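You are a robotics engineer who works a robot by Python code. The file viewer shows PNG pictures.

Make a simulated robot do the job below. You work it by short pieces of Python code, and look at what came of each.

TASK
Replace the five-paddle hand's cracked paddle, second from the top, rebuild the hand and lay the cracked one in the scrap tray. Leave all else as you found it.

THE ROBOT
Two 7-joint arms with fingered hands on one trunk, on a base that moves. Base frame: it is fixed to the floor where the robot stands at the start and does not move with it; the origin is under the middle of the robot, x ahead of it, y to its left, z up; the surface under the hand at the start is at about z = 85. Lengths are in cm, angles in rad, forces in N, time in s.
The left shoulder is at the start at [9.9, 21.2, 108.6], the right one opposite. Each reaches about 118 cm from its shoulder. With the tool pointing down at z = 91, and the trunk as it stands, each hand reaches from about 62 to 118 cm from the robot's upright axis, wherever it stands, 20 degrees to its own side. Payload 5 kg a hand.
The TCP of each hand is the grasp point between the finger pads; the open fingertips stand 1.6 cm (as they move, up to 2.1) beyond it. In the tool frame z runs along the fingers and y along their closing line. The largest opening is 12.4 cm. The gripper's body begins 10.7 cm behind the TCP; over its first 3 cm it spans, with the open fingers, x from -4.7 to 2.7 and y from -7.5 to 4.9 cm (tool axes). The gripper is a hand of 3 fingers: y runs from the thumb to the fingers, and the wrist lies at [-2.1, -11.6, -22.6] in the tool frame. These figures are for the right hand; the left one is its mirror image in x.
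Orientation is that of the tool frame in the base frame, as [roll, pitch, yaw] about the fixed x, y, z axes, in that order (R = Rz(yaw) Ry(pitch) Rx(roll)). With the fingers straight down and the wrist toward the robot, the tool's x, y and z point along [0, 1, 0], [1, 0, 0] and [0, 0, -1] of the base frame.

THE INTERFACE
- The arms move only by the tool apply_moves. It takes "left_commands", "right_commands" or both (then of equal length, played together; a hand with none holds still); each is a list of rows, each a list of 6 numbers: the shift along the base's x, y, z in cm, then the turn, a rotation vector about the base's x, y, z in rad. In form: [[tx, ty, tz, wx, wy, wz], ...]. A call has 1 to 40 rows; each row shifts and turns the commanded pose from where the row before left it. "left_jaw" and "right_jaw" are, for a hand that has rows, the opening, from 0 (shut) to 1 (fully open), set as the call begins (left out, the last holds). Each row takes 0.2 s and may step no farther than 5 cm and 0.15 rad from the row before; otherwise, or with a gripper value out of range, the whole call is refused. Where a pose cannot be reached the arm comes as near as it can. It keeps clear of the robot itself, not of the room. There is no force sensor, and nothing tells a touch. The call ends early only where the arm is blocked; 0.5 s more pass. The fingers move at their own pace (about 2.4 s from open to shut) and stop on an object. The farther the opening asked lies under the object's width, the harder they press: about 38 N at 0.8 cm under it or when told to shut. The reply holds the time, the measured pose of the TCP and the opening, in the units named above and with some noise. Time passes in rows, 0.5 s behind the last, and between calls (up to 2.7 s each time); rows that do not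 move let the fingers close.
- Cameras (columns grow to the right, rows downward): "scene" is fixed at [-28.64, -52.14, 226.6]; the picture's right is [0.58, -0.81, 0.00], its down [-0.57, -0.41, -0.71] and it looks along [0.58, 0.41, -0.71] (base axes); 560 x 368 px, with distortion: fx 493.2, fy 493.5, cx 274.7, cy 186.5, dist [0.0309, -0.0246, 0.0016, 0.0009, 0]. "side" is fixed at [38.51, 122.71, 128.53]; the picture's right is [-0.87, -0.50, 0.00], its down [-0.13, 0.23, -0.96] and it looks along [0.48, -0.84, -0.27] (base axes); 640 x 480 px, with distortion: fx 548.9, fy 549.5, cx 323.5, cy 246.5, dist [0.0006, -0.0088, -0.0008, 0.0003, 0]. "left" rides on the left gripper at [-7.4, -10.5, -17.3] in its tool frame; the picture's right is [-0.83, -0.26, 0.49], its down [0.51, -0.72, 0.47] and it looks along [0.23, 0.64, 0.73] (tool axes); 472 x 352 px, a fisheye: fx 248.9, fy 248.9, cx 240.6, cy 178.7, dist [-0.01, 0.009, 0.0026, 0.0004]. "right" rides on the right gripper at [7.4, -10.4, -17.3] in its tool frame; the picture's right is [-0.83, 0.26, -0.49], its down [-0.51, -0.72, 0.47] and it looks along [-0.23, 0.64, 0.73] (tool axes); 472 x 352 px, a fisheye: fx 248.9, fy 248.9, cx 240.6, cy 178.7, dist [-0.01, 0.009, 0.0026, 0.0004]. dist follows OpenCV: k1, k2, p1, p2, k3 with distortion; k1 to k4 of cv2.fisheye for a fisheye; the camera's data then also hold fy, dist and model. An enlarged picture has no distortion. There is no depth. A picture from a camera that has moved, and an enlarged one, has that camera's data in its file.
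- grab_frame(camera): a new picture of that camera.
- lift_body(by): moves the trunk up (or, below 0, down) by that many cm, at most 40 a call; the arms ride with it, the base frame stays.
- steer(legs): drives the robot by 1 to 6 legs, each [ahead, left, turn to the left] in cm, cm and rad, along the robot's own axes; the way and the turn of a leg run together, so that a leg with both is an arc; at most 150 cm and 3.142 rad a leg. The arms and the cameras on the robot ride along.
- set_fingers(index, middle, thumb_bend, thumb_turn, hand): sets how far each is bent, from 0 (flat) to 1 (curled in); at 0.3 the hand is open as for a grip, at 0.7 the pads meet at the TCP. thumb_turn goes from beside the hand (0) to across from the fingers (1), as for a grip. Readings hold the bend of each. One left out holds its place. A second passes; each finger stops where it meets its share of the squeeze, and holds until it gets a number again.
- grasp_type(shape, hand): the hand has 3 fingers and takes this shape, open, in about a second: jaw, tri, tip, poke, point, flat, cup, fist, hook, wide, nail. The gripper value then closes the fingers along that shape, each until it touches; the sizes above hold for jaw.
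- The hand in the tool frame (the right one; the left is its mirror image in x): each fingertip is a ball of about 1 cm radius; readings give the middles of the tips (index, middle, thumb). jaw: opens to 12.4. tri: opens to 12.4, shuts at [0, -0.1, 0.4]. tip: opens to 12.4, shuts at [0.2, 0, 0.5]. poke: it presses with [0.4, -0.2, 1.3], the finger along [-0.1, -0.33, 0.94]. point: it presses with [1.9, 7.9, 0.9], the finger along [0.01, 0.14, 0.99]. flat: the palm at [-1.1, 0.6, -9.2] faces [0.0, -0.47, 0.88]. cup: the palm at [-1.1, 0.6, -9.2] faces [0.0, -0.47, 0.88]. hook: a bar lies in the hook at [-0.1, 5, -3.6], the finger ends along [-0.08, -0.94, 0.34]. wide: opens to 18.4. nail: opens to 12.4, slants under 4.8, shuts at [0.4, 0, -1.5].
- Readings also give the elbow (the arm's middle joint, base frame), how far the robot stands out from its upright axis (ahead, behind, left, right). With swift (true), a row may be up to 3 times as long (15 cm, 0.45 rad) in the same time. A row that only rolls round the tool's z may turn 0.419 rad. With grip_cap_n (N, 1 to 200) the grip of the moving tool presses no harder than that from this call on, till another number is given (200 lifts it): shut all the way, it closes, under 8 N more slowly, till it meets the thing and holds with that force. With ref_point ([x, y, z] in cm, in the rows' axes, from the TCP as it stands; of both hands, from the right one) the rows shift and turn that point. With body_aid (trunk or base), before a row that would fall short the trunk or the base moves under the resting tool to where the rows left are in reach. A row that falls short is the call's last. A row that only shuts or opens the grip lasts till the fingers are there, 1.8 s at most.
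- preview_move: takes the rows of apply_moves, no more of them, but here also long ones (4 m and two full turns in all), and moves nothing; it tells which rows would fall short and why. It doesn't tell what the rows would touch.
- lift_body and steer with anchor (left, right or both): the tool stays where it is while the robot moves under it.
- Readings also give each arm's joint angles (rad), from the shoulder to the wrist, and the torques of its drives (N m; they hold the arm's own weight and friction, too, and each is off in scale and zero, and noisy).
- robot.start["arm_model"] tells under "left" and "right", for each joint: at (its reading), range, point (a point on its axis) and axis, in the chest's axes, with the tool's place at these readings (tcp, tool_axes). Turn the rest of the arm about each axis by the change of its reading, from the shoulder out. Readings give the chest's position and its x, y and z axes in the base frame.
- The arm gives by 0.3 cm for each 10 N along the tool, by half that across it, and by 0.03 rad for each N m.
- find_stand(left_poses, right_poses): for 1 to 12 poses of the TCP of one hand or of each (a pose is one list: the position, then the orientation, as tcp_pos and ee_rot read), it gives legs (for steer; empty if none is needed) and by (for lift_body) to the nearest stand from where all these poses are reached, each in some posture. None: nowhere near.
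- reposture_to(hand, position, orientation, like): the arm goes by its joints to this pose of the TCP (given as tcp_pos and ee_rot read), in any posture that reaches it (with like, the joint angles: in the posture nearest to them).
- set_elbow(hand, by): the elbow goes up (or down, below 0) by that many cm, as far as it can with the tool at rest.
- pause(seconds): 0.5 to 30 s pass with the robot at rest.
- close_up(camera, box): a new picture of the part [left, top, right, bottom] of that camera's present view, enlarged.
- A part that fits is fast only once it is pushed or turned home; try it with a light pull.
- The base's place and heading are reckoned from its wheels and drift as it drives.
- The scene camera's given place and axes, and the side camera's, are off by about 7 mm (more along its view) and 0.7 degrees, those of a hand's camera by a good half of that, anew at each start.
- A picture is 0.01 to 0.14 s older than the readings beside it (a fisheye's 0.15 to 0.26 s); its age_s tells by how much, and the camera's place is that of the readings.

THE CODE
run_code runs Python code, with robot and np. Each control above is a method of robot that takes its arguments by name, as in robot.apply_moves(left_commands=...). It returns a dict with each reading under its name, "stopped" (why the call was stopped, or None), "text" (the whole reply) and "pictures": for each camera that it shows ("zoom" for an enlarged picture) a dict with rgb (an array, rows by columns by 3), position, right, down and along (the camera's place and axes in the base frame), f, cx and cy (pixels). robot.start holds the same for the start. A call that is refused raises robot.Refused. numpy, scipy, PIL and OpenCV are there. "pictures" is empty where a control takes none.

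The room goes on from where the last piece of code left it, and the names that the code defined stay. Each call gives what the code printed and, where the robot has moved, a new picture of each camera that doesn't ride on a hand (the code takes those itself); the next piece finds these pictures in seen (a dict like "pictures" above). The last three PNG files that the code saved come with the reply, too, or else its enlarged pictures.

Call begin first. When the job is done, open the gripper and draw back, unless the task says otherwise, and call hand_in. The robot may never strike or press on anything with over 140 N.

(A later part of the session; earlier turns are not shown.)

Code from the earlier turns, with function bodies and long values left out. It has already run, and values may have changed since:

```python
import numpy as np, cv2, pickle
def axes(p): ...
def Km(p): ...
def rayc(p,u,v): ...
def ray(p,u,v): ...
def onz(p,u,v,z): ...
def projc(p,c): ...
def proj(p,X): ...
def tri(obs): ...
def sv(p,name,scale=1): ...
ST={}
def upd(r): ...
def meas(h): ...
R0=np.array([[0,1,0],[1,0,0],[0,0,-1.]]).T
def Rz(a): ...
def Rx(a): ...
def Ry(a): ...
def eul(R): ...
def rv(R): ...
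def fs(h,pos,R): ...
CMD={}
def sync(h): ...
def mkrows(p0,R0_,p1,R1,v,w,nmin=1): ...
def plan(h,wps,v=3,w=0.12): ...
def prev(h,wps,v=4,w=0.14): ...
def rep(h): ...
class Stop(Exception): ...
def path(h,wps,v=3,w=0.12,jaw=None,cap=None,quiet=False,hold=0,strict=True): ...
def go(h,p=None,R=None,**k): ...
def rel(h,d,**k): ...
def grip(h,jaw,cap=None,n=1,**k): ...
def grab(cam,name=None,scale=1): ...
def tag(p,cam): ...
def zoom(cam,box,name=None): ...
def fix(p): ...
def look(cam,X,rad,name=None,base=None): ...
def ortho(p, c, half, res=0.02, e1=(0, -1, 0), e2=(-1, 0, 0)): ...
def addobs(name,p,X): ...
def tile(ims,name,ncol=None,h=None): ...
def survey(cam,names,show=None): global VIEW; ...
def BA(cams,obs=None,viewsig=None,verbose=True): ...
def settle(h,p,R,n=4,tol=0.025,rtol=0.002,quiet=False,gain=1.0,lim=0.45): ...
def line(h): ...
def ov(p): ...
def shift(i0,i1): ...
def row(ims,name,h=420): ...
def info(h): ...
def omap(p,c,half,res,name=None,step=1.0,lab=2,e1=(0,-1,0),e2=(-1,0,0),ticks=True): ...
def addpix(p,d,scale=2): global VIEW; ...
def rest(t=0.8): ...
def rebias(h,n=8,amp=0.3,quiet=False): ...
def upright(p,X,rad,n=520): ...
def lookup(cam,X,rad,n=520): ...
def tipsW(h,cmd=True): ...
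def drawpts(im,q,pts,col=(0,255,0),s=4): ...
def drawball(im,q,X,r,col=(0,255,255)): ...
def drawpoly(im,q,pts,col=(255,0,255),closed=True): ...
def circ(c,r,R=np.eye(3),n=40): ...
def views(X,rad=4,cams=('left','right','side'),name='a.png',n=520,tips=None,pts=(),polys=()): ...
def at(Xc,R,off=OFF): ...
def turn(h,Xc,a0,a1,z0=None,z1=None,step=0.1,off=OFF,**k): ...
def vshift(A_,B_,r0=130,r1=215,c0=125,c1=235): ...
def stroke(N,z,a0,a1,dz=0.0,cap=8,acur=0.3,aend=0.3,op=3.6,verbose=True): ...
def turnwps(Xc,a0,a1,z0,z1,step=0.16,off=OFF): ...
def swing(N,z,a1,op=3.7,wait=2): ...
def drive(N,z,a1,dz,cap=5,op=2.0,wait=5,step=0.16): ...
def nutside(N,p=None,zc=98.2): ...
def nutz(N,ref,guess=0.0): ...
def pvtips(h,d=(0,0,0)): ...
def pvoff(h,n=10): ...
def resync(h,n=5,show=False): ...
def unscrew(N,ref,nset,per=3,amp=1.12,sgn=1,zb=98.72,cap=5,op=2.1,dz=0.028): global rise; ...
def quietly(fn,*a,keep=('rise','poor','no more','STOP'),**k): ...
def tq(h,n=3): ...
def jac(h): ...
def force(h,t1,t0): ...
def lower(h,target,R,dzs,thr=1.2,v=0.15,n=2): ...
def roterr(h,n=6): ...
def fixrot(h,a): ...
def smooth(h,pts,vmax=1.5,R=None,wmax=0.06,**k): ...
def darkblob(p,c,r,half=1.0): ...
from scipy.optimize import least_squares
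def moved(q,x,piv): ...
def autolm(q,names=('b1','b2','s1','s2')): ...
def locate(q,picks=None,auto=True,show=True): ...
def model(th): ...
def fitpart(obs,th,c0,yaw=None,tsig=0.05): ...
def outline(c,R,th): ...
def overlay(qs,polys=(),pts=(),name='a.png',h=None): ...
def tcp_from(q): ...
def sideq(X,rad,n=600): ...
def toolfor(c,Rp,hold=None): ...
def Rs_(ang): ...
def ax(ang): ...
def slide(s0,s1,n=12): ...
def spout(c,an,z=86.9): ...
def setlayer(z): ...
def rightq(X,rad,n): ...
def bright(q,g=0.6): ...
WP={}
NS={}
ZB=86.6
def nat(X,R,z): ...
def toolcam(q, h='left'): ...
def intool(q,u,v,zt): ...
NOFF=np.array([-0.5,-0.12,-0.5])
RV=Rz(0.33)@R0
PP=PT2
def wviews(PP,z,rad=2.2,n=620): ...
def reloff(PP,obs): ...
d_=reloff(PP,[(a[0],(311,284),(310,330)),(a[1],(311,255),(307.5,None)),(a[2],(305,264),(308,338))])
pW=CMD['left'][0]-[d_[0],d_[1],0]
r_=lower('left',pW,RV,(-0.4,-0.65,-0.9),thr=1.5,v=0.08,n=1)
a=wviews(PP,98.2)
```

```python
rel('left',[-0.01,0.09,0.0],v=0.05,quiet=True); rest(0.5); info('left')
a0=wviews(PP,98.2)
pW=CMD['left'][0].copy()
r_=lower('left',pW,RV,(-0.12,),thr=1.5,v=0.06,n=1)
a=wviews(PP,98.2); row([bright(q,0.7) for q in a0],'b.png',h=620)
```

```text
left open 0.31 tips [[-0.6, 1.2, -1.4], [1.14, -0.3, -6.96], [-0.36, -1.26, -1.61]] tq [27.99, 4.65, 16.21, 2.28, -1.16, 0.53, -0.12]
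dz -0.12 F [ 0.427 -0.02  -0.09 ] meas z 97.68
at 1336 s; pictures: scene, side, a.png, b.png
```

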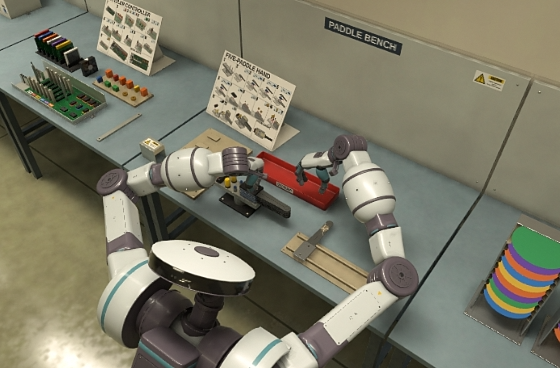

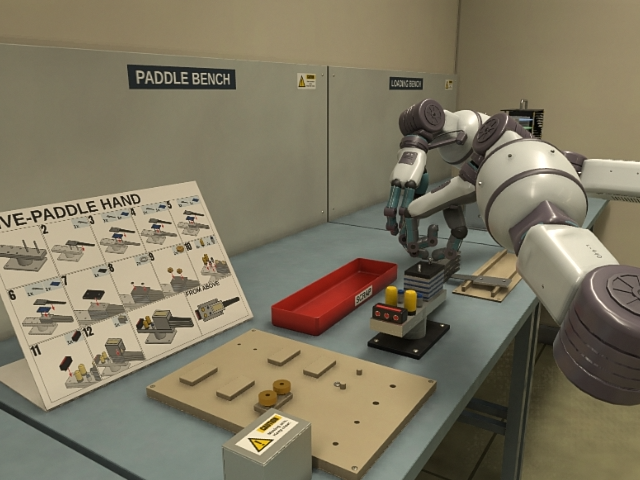

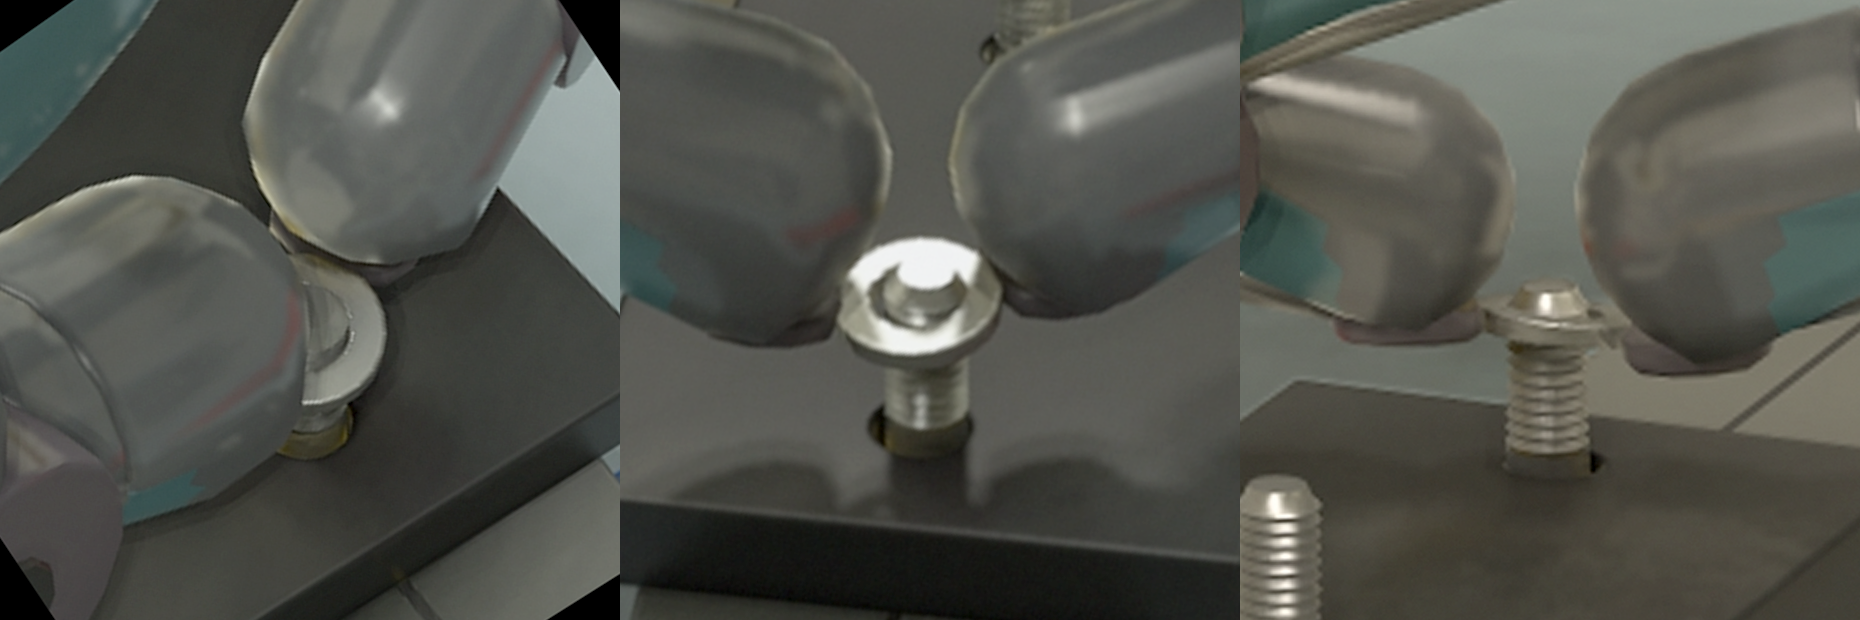

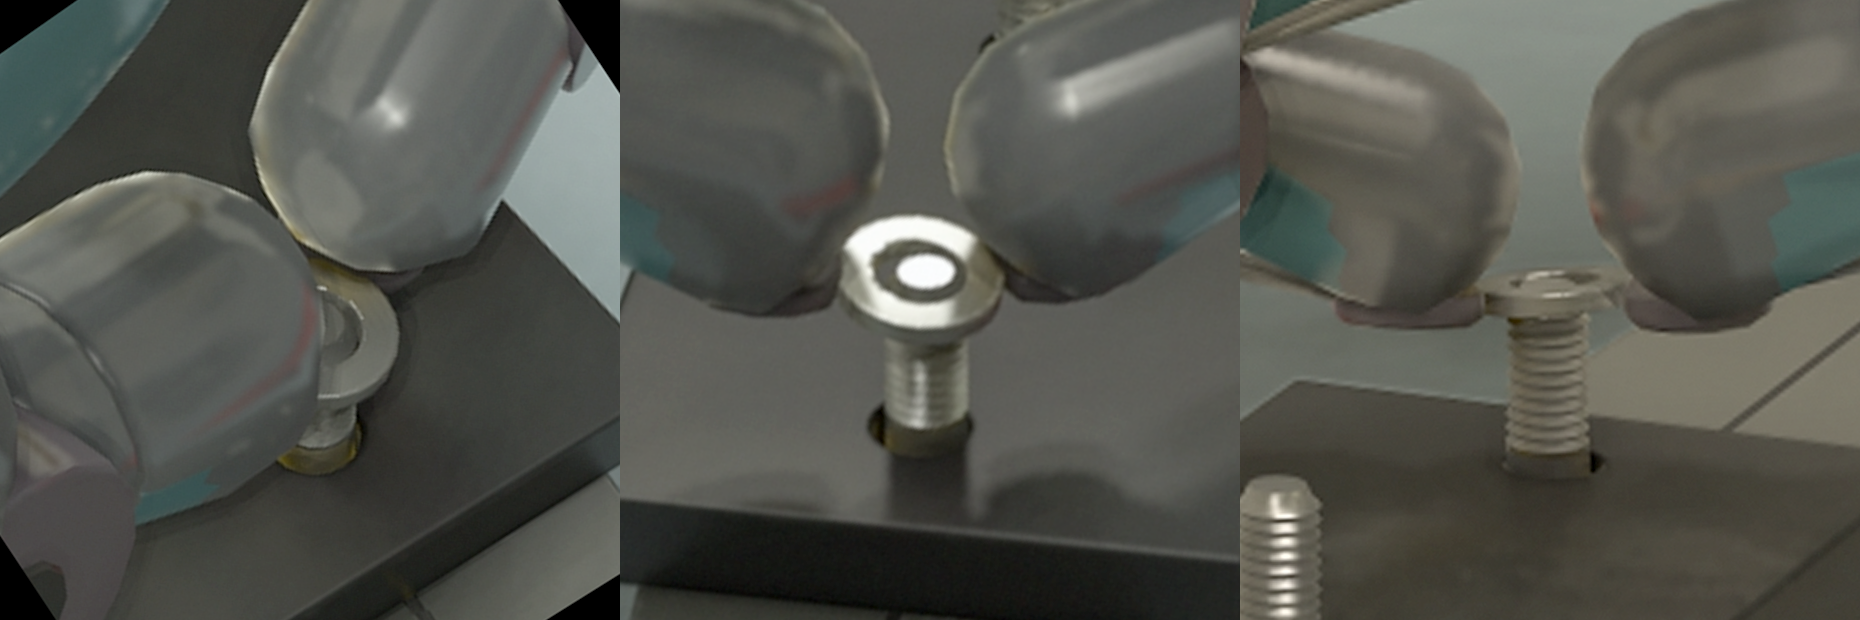

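```python
pW=CMD['left'][0]+[0.03,0,0]
r_=lower('left',pW,RV,(-0.15,-0.3),thr=1.2,v=0.06,n=1)
a0=wviews(PP,98.0); row([bright(q,0.7) for q in a0],'b.png',h=620)
print(CMD['left'][0])
grip('left',1.2/12.4,cap=5,n=4,quiet=True); rest(0.6); info('left')
a=wviews(PP,97.8)
```

```text
dz -0.15 F [-0.178  0.027  0.38 ] meas z 97.59
dz -0.3 F [-0.046  0.052  0.324] meas z 97.51
[70.632 26.445 97.36 ]
left open 1.14 tips [[-0.59, 1.58, -1.45], [1.2, -0.45, -5.61], [-0.31, -1.74, -1.69]] tq [27.68, 5.3, 16.45, 2.17, -1.16, 0.62, -0.07]
at 1341 s; pictures: scene, side, b.png, a.png
```

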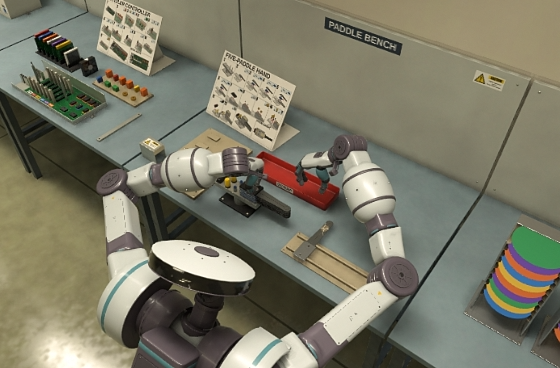

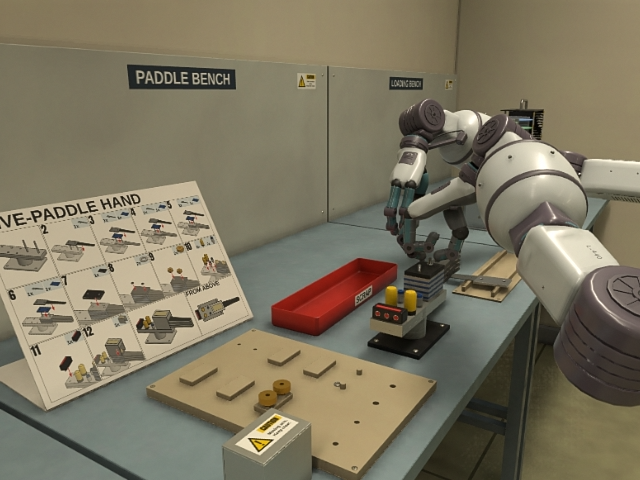

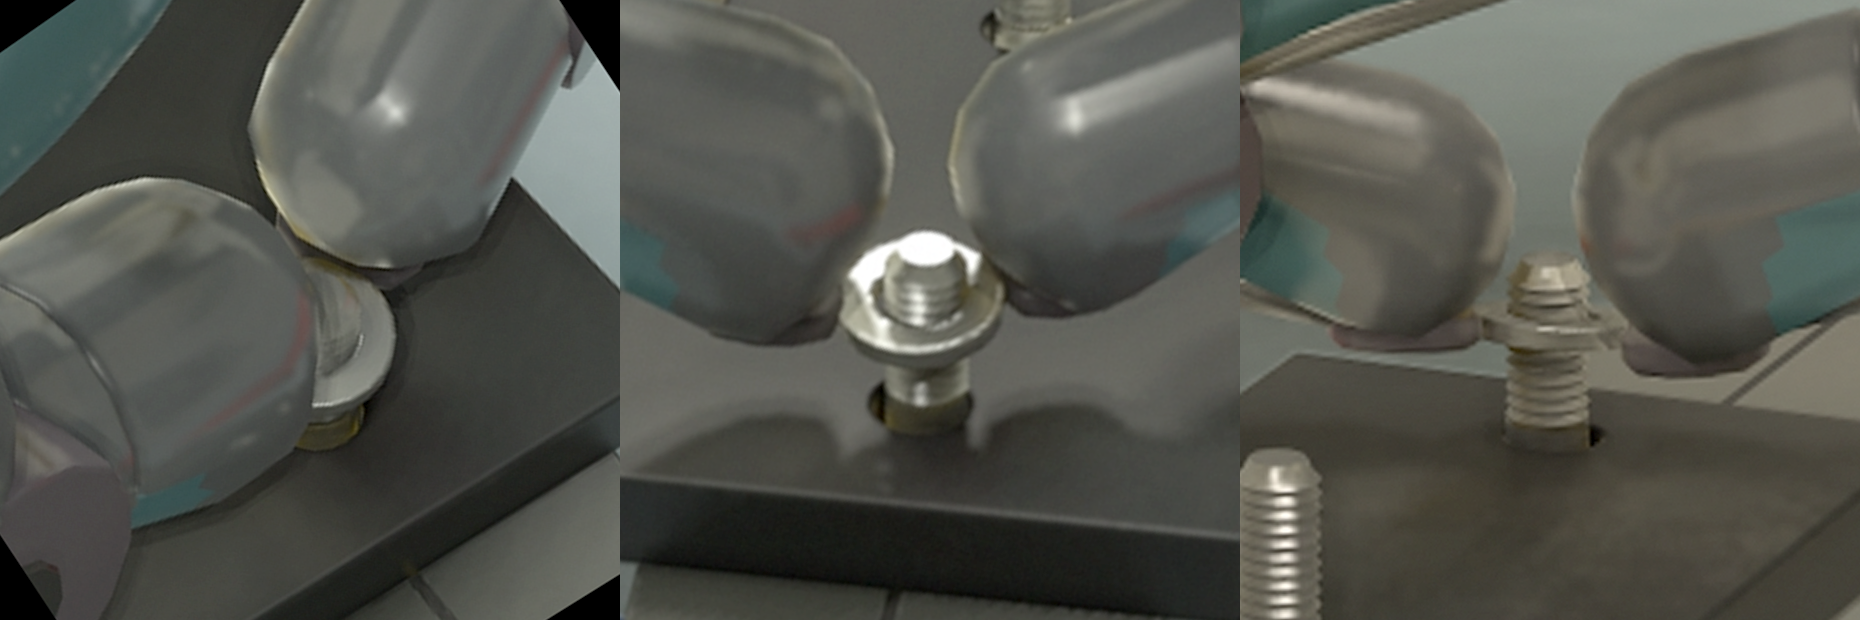

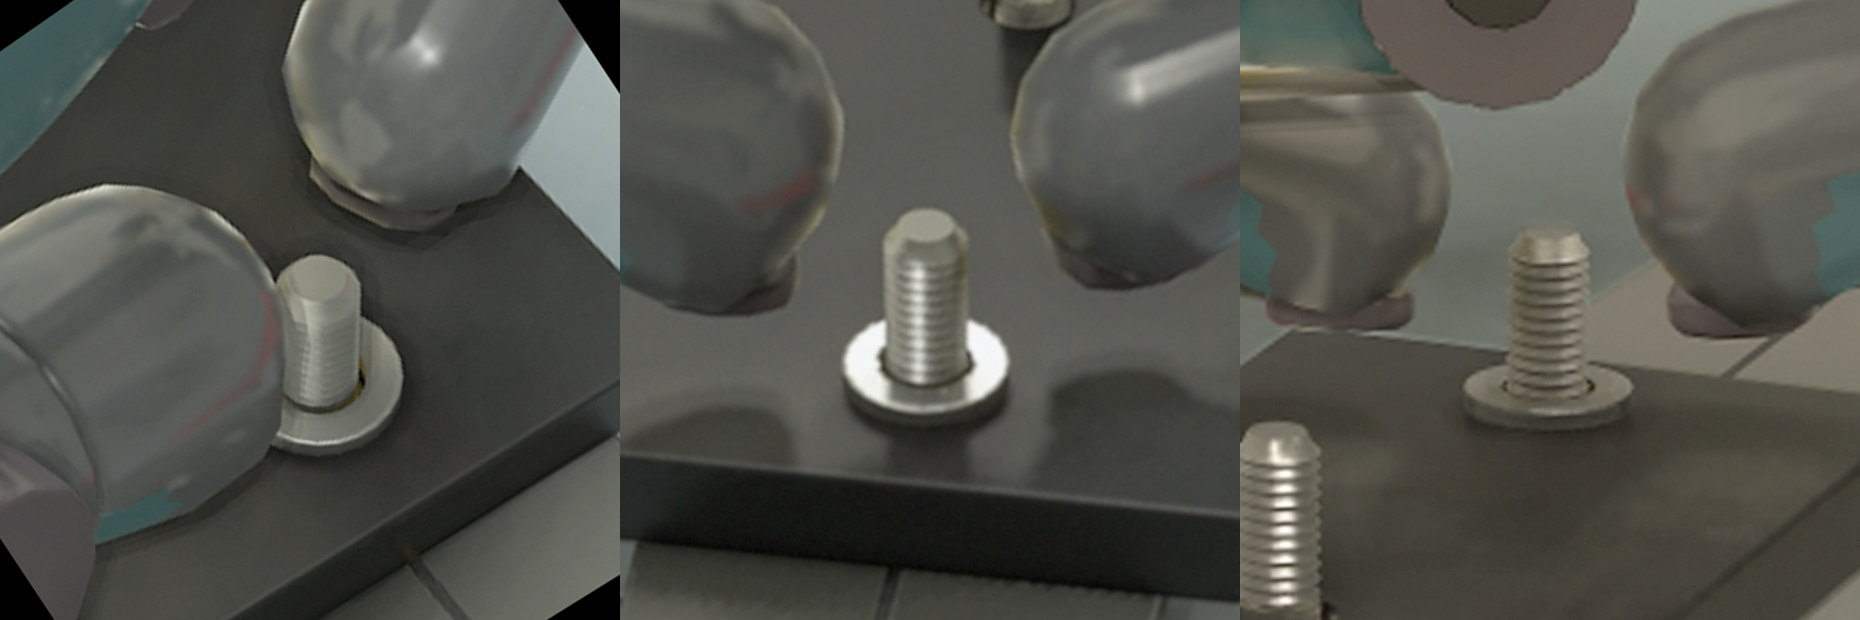

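```python
for zt in (-2.3,-2.6): print('thumb disc',intool(NS[1.2][1],173,657,zt))
w1=np.array([73.333+0.03,57.733-0.02,86.76]); AW1=1.12; RW1=Rz(AW1)@R0
rel('left',[0,0,3.5],v=0.8,quiet=True)
smooth('left',[[73.5,52,101.0],nat(w1,RW1,ZB+4),nat(w1,RW1,ZB+1.2)],vmax=2.5,R=[Rz(0.8)@R0,RW1,RW1],wmax=0.08,jaw=1.7/12.4,quiet=True); rest(0.6); resync('left',show=True)
go('left',nat(w1,RW1,ZB+0.5),RW1,v=0.2,quiet=True); rest(0.6); info('left')
X_=w1+[0,-1.5,0.3]
a=[lookup('left',X_,4,800),sideq(X_,5,800)]
overlay(a,pts=[w1,CMD['left'][0]+RW1@NOFF,WP['g2']]); print(meas('left')[0],CMD['left'][0])
```

```text
thumb disc [-1.11  -4.571 -2.3  ]
thumb disc [-1.233 -4.686 -2.6  ]
resync left [ 0.005 -0.036  0.033]
left open 1.57 tips [[-0.49, 1.81, -1.43], [1.2, -0.45, -5.61], [-0.33, -2.02, -1.66]] tq [24.27, 13.41, 17.93, 4.58, -1.26, 0.3, -0.07]
[73.02 57.95 86.5 ] [72.965 58.039 86.6  ]
at 1351 s; pictures: scene, side, a.png
```

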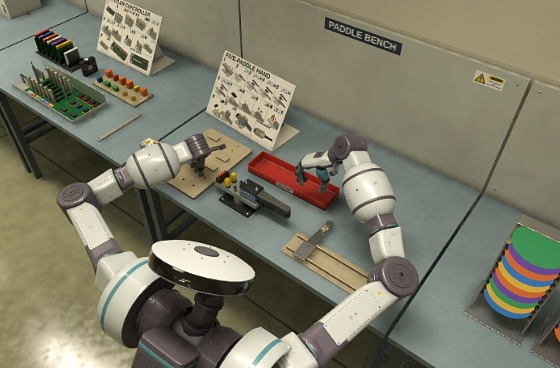

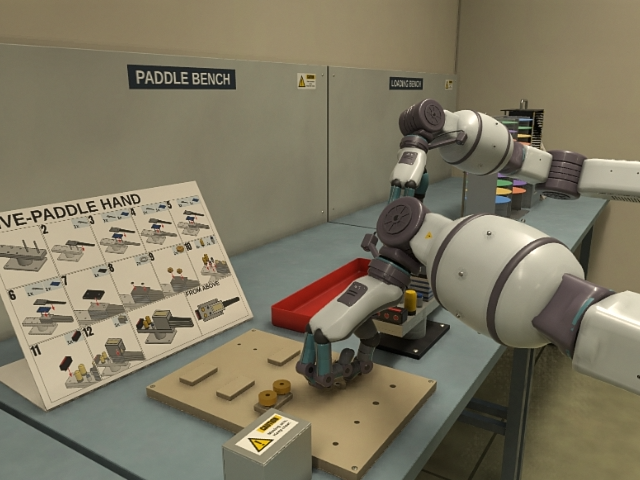

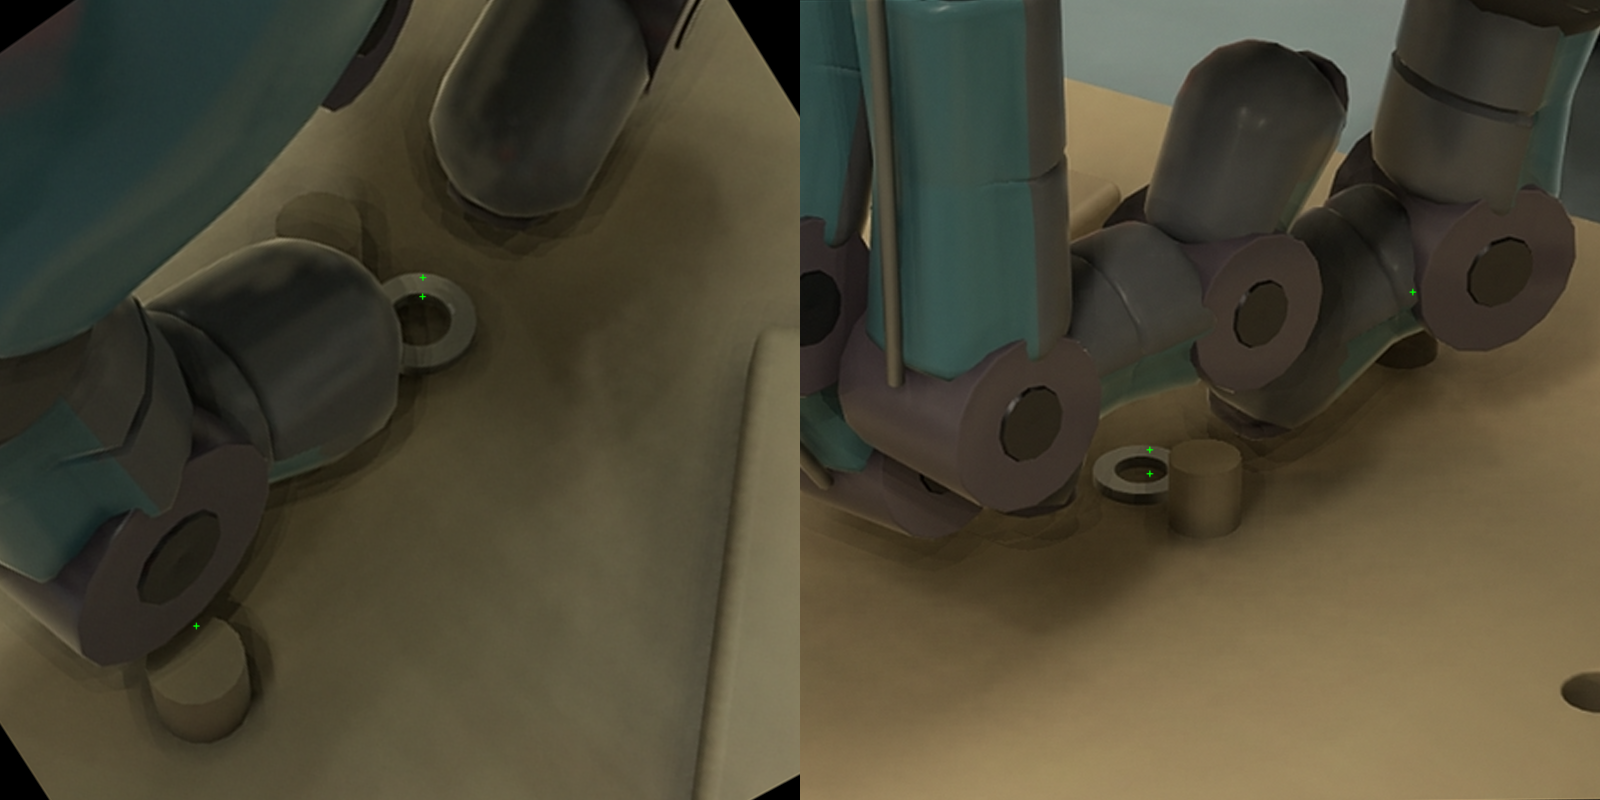

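```python
print('washer',intool(a[0],423,320,-0.16),'peg2',intool(a[0],197,660,-0.92),'peg1',intool(a[0],319,228,-0.92),'disc',intool(a[0],180,558,-2.5))
P0=nat(w1,RW1,ZB)
T0=tq('left',2)
for dz in (0.25,0.1,0.0,-0.08):
    go('left',P0+[0,0,dz],RW1,v=0.1,quiet=True); Fz=force('left',tq('left',2),T0); print(dz,Fz,ST['left_fingertips'],meas('left')[0])
    if Fz[2]>1.0: break
X_=w1+[0,-1.5,0.3]
a=[lookup('left',X_,4,800),sideq(X_,5,800)]
row([bright(q,0.7) for q in a],'a.png',h=800)
```

```text
washer [-0.557 -0.254 -0.16 ] peg2 [-1.322 -4.943 -0.92 ] peg1 [ 0.689 -0.361 -0.92 ] disc [-1.196 -4.795 -2.5  ]
0.25 [-0.079 -0.006 -0.1  ] [[-0.49, 1.81, -1.43], [1.2, -0.45, -5.61], [-0.33, -2.02, -1.66]] [72.98 58.01 86.34]
0.1 [0.066 0.076 0.618] [[-0.48, 1.88, -1.53], [1.2, -0.45, -5.61], [-0.33, -2.02, -1.66]] [73.16 58.11 86.09]
0.0 [0.498 0.412 2.614] [[-0.52, 1.9, -1.43], [1.2, -0.45, -5.61], [-0.33, -2.02, -1.66]] [73.15 58.11 86.1 ]
at 1357 s; pictures: scene, side, a.png
```

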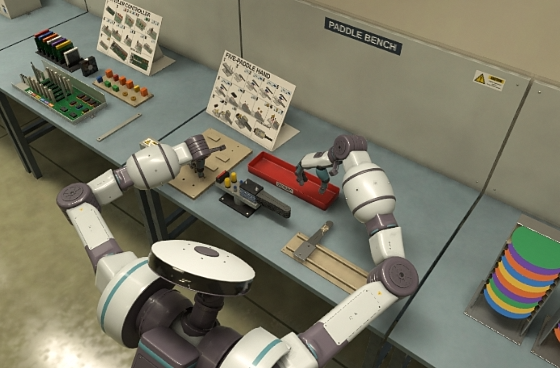

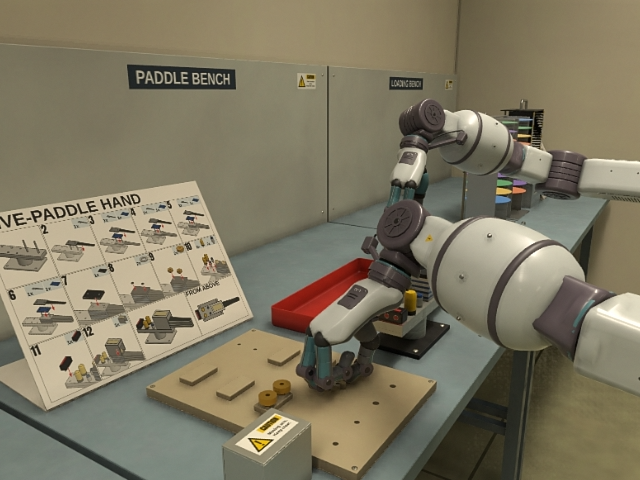

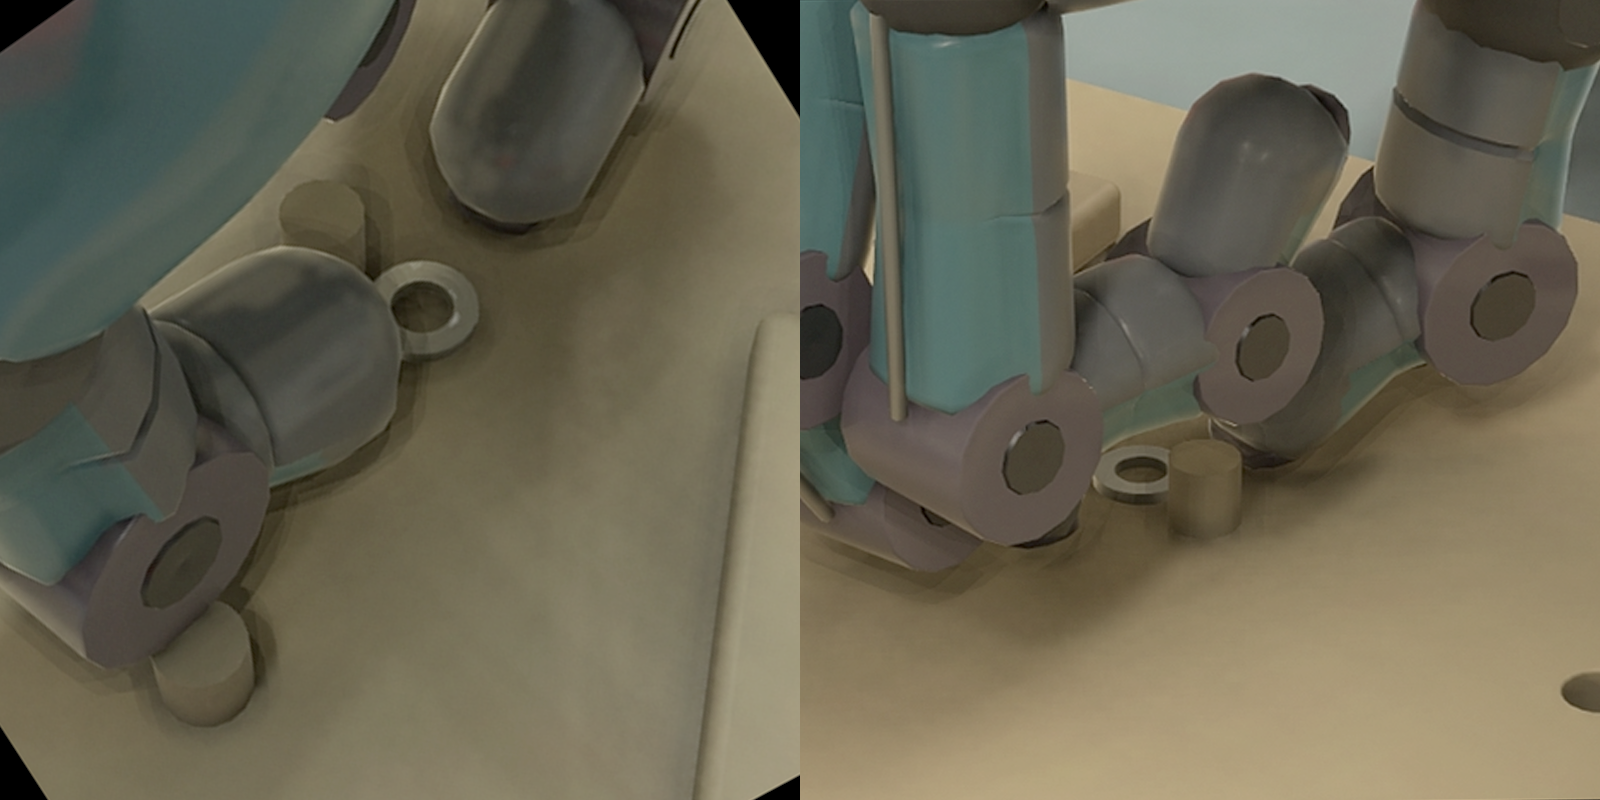

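```python
grip('left',0.0,cap=5,n=5,quiet=True); rest(0.5); info('left')
X_=w1+[0,0,0.3]
a=[lookup('left',X_,2.5,600),sideq(X_,3,600)]
row([bright(q,0.7) for q in a],'b.png',h=600)
if 0.25<ST['left_opening']<0.7:
    rel('left',[0,0,1.6],v=0.8,quiet=True); rest(0.5); info('left')
    X_=CMD['left'][0]+RW1@NOFF+[0,0,-0.3]
    a=[lookup('left',X_,2.5,800),sideq(X_,3,800)]
    row([bright(q,0.7) for q in a],'a.png',h=800)
```

```text
left open 0.53 tips [[-0.61, 1.31, -1.56], [1.22, -0.42, -6.64], [-0.33, -1.0, -1.7]] tq [23.22, 13.62, 17.88, 3.79, -1.57, 0.13, -0.08]
left open 0.02 tips [[-0.57, 0.88, -1.38], [1.33, -0.39, -5.93], [-0.35, -0.64, -1.65]] tq [23.08, 11.7, 18.22, 3.98, -1.3, 0.33, -0.11]
at 1361 s; pictures: scene, side, b.png, a.png
```

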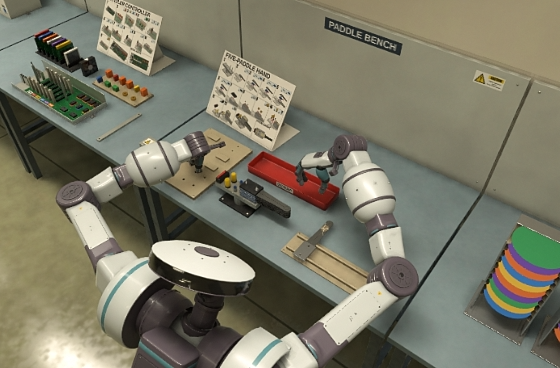

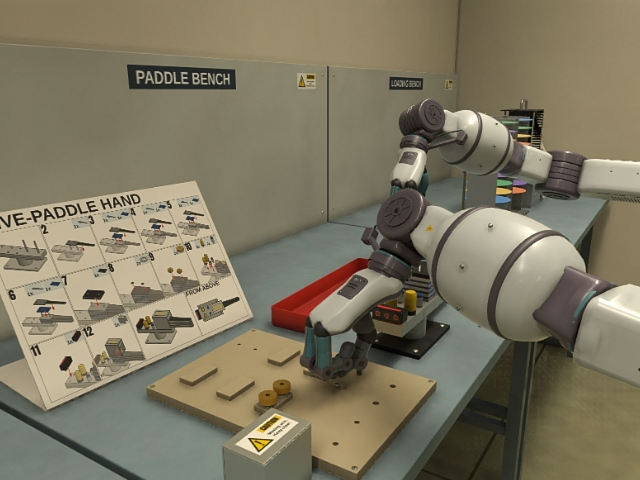

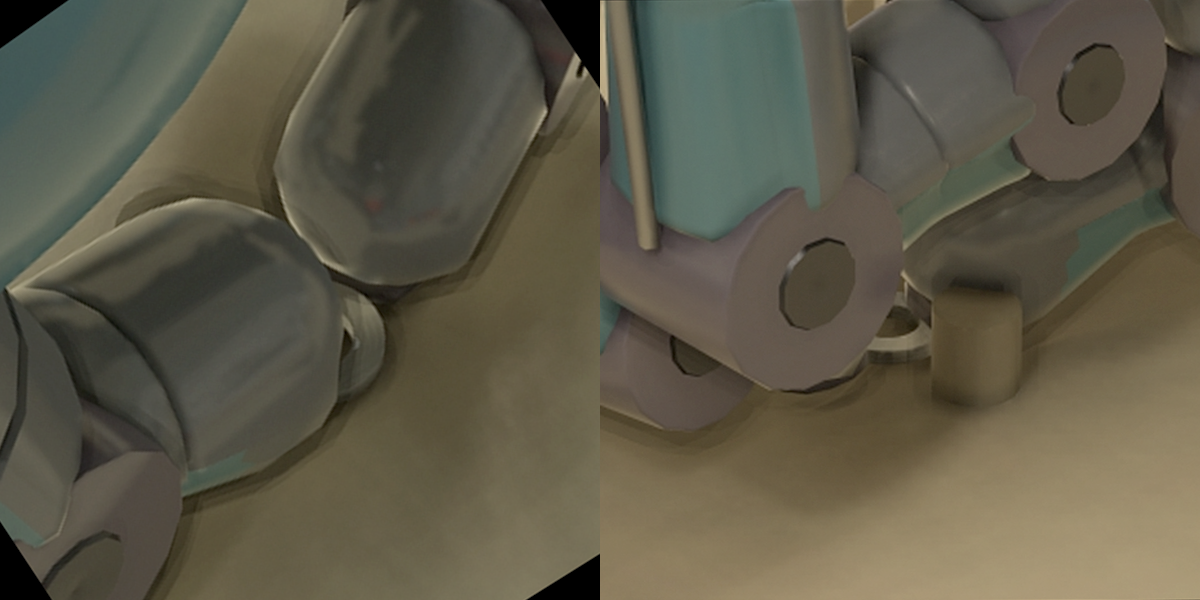

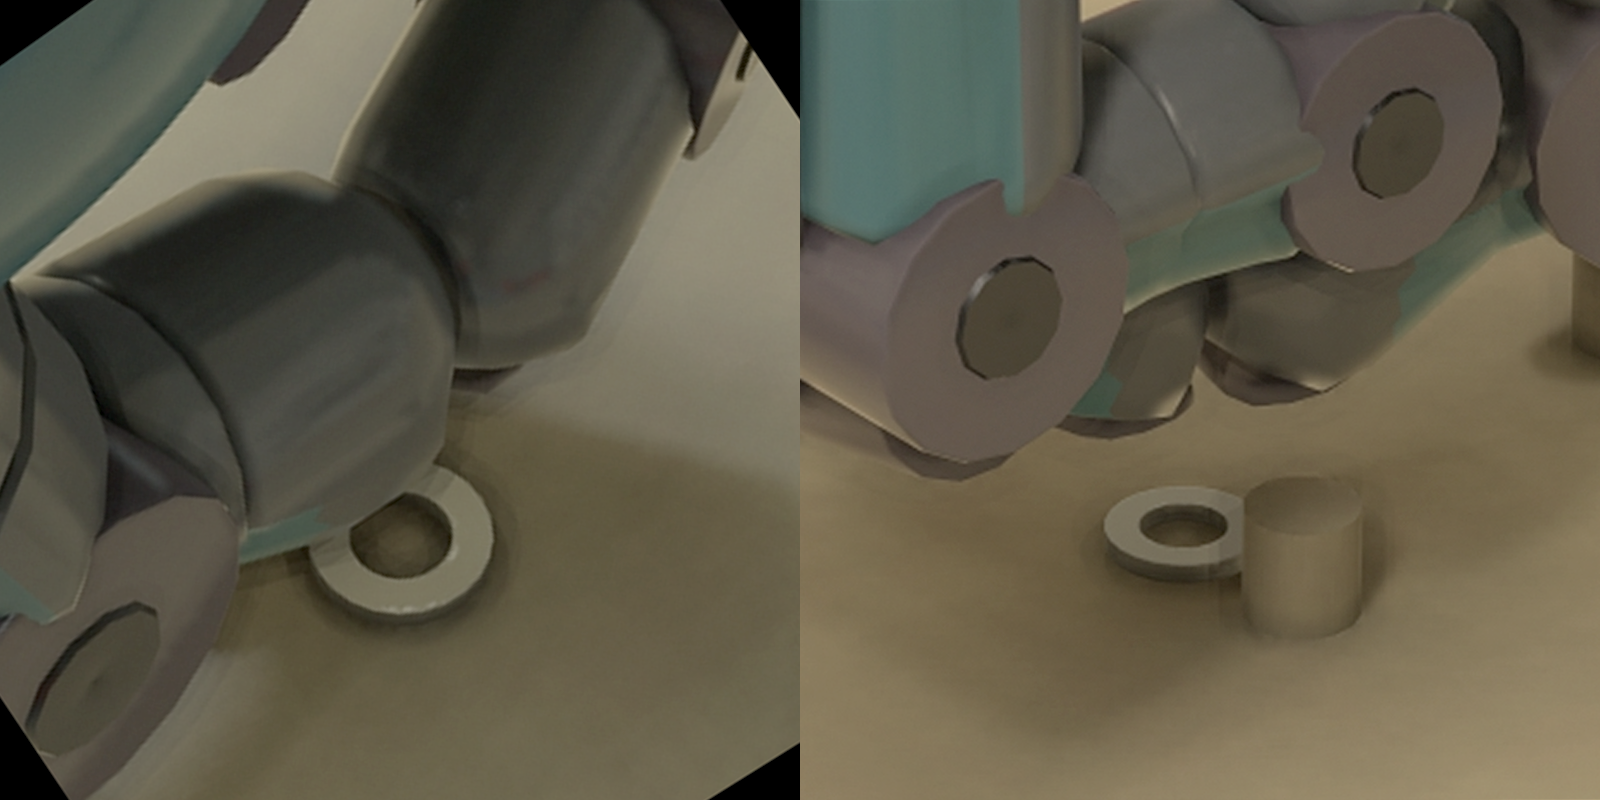

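```python
print('washer now (side)',onz(a[1],383,525,86.76),'(left)',onz(a[0],401,536,86.76))
RW1t=RW1@Rx(-0.02)
print('thumb dz',(RW1t@np.array([0,-1.8,-0.5]))[2]-(RW1@np.array([0,-1.8,-0.5]))[2])
if (RW1t@np.array([0,-1.8,-0.5]))[2]>(RW1@np.array([0,-1.8,-0.5]))[2]: RW1t=RW1@Rx(0.02)
grip('left',1.7/12.4,cap=5,n=5,quiet=True)
go('left',nat(w1,RW1t,ZB+0.5),RW1t,v=0.3,quiet=True); rest(0.5); resync('left',show=True)
P0=nat(w1,RW1t,ZB)
T0=tq('left',2)
for dz in (0.25,0.1,0.0,-0.1):
    go('left',P0+[0,0,dz],RW1t,v=0.1,quiet=True); Fz=force('left',tq('left',2),T0); print(dz,Fz,ST['left_fingertips'],meas('left')[0])
    if Fz[2]>4.0: break
X_=w1+[0,0,0.3]
a=[lookup('left',X_,3,800),sideq(X_,4,800)]
row([bright(q,0.7) for q in a],'a.png',h=800)
```

```text
washer now (side) [73.598 57.724 86.76 ] (left) [73.408 57.441 86.76 ]
thumb dz -0.03609759671471069
resync left [ 0.006 -0.016 -0.023]
0.25 [ 0.243  0.182 -0.408] [[-0.52, 1.94, -1.36], [1.3, -0.42, -5.74], [-0.3, -1.84, -1.67]] [73.01 58.09 86.31]
0.1 [ 0.512  0.135 -0.028] [[-0.52, 1.94, -1.36], [1.3, -0.42, -5.74], [-0.3, -1.84, -1.67]] [72.95 58.03 86.25]
0.0 [0.841 0.163 0.359] [[-0.49, 1.9, -1.38], [1.3, -0.42, -5.74], [-0.3, -1.84, -1.67]] [73.03 58.11 86.23]
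-0.1 [0.74  0.893 2.322] [[-0.51, 1.78, -1.43], [1.3, -0.42, -5.74], [-0.3, -1.84, -1.67]] [73.03 58.13 86.19]
at 1372 s; pictures: scene, side, a.png
```

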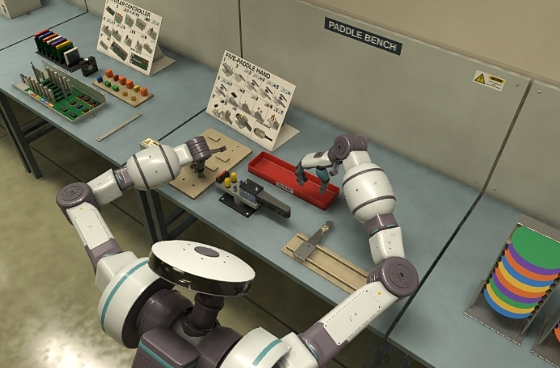

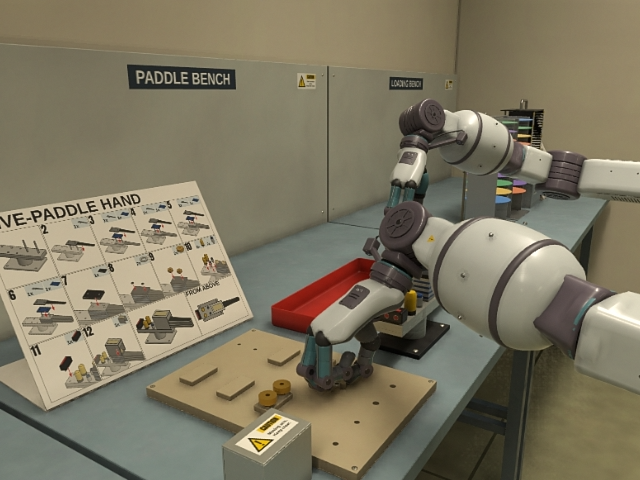

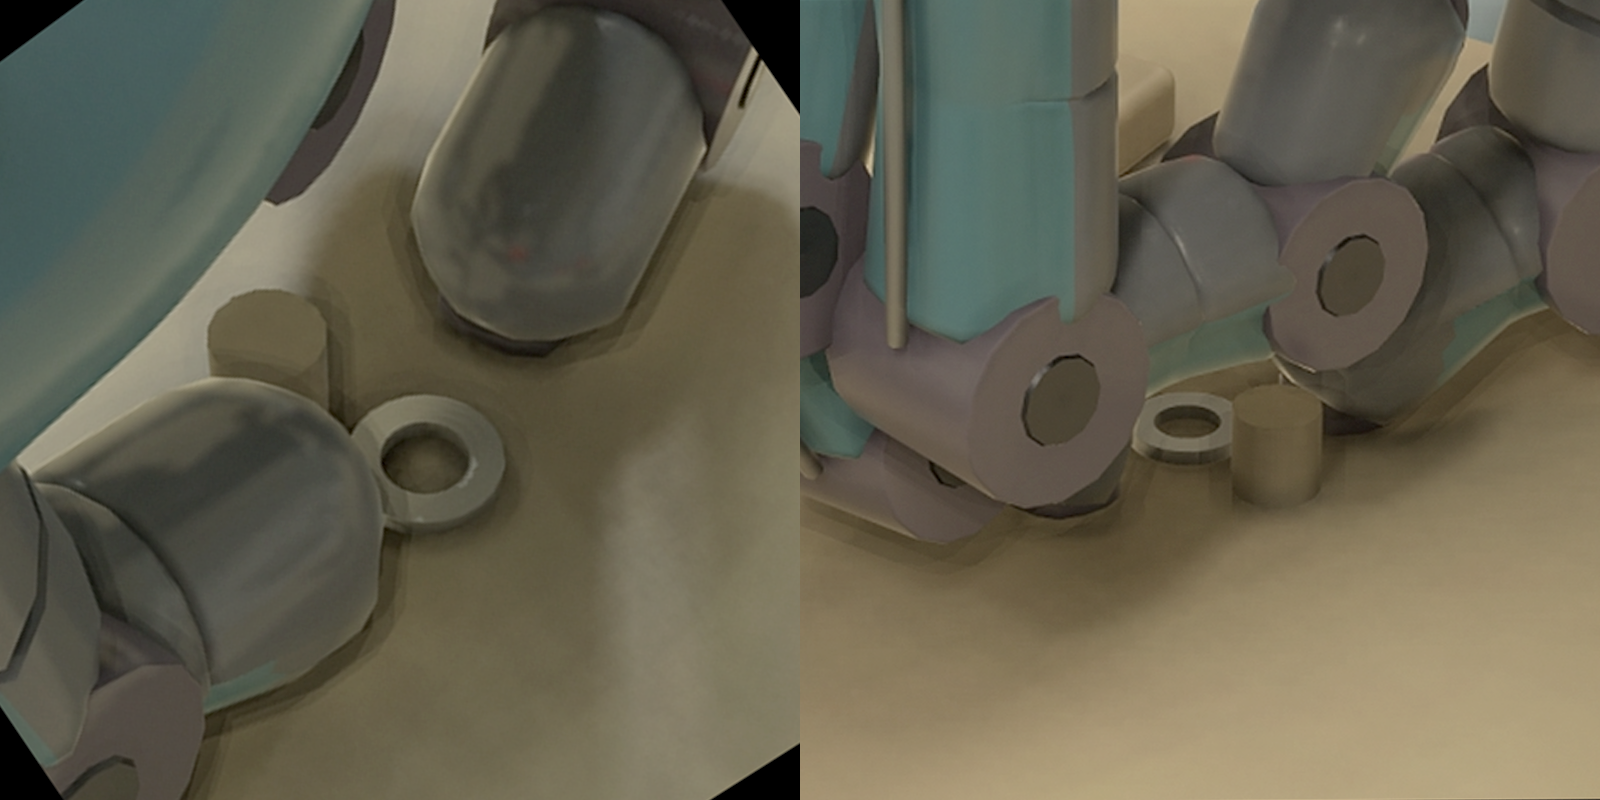

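```python
print(intool(a[0],425,458,-0.66))
sh=RW1t@np.array([-0.17,-0.05,0]); sh[2]=0
go('left',P0+[0,0,0.15],RW1t,v=0.15,quiet=True); P0=P0+sh
go('left',P0+[0,0,0.15],RW1t,v=0.15,quiet=True)
for dz in (-0.08,-0.17):
    go('left',P0+[0,0,dz],RW1t,v=0.1,quiet=True); Fz=force('left',tq('left',2),T0); print(dz,Fz,ST['left_fingertips'],meas('left')[0])
    if Fz[2]>3.5: break
a=[lookup('left',X_,2.5,600),sideq(X_,3,600)]; row([bright(q,0.7) for q in a],'b.png',h=600)
grip('left',0.0,cap=5,n=5,quiet=True); rest(0.5); info('left')
a=[lookup('left',X_,2.5,800),sideq(X_,3,800)]
row([bright(q,0.7) for q in a],'a.png',h=800)
```

```text
[-0.854 -0.435 -0.66 ]
-0.08 [0.067 0.503 2.405] [[-0.47, 1.89, -1.49], [1.3, -0.42, -5.74], [-0.3, -1.84, -1.67]] [73.15 57.99 86.12]
-0.17 [0.284 0.182 2.704] [[-0.49, 1.92, -1.44], [1.3, -0.42, -5.74], [-0.3, -1.84, -1.67]] [73.16 57.98 86.13]
left open 1.03 tips [[-0.49, 1.76, -1.48], [1.34, -0.43, -6.86], [-0.33, -1.13, -1.71]] tq [21.56, 10.28, 16.16, 5.34, -0.31, 0.25, -0.25]
at 1379 s; pictures: scene, side, b.png, a.png
```

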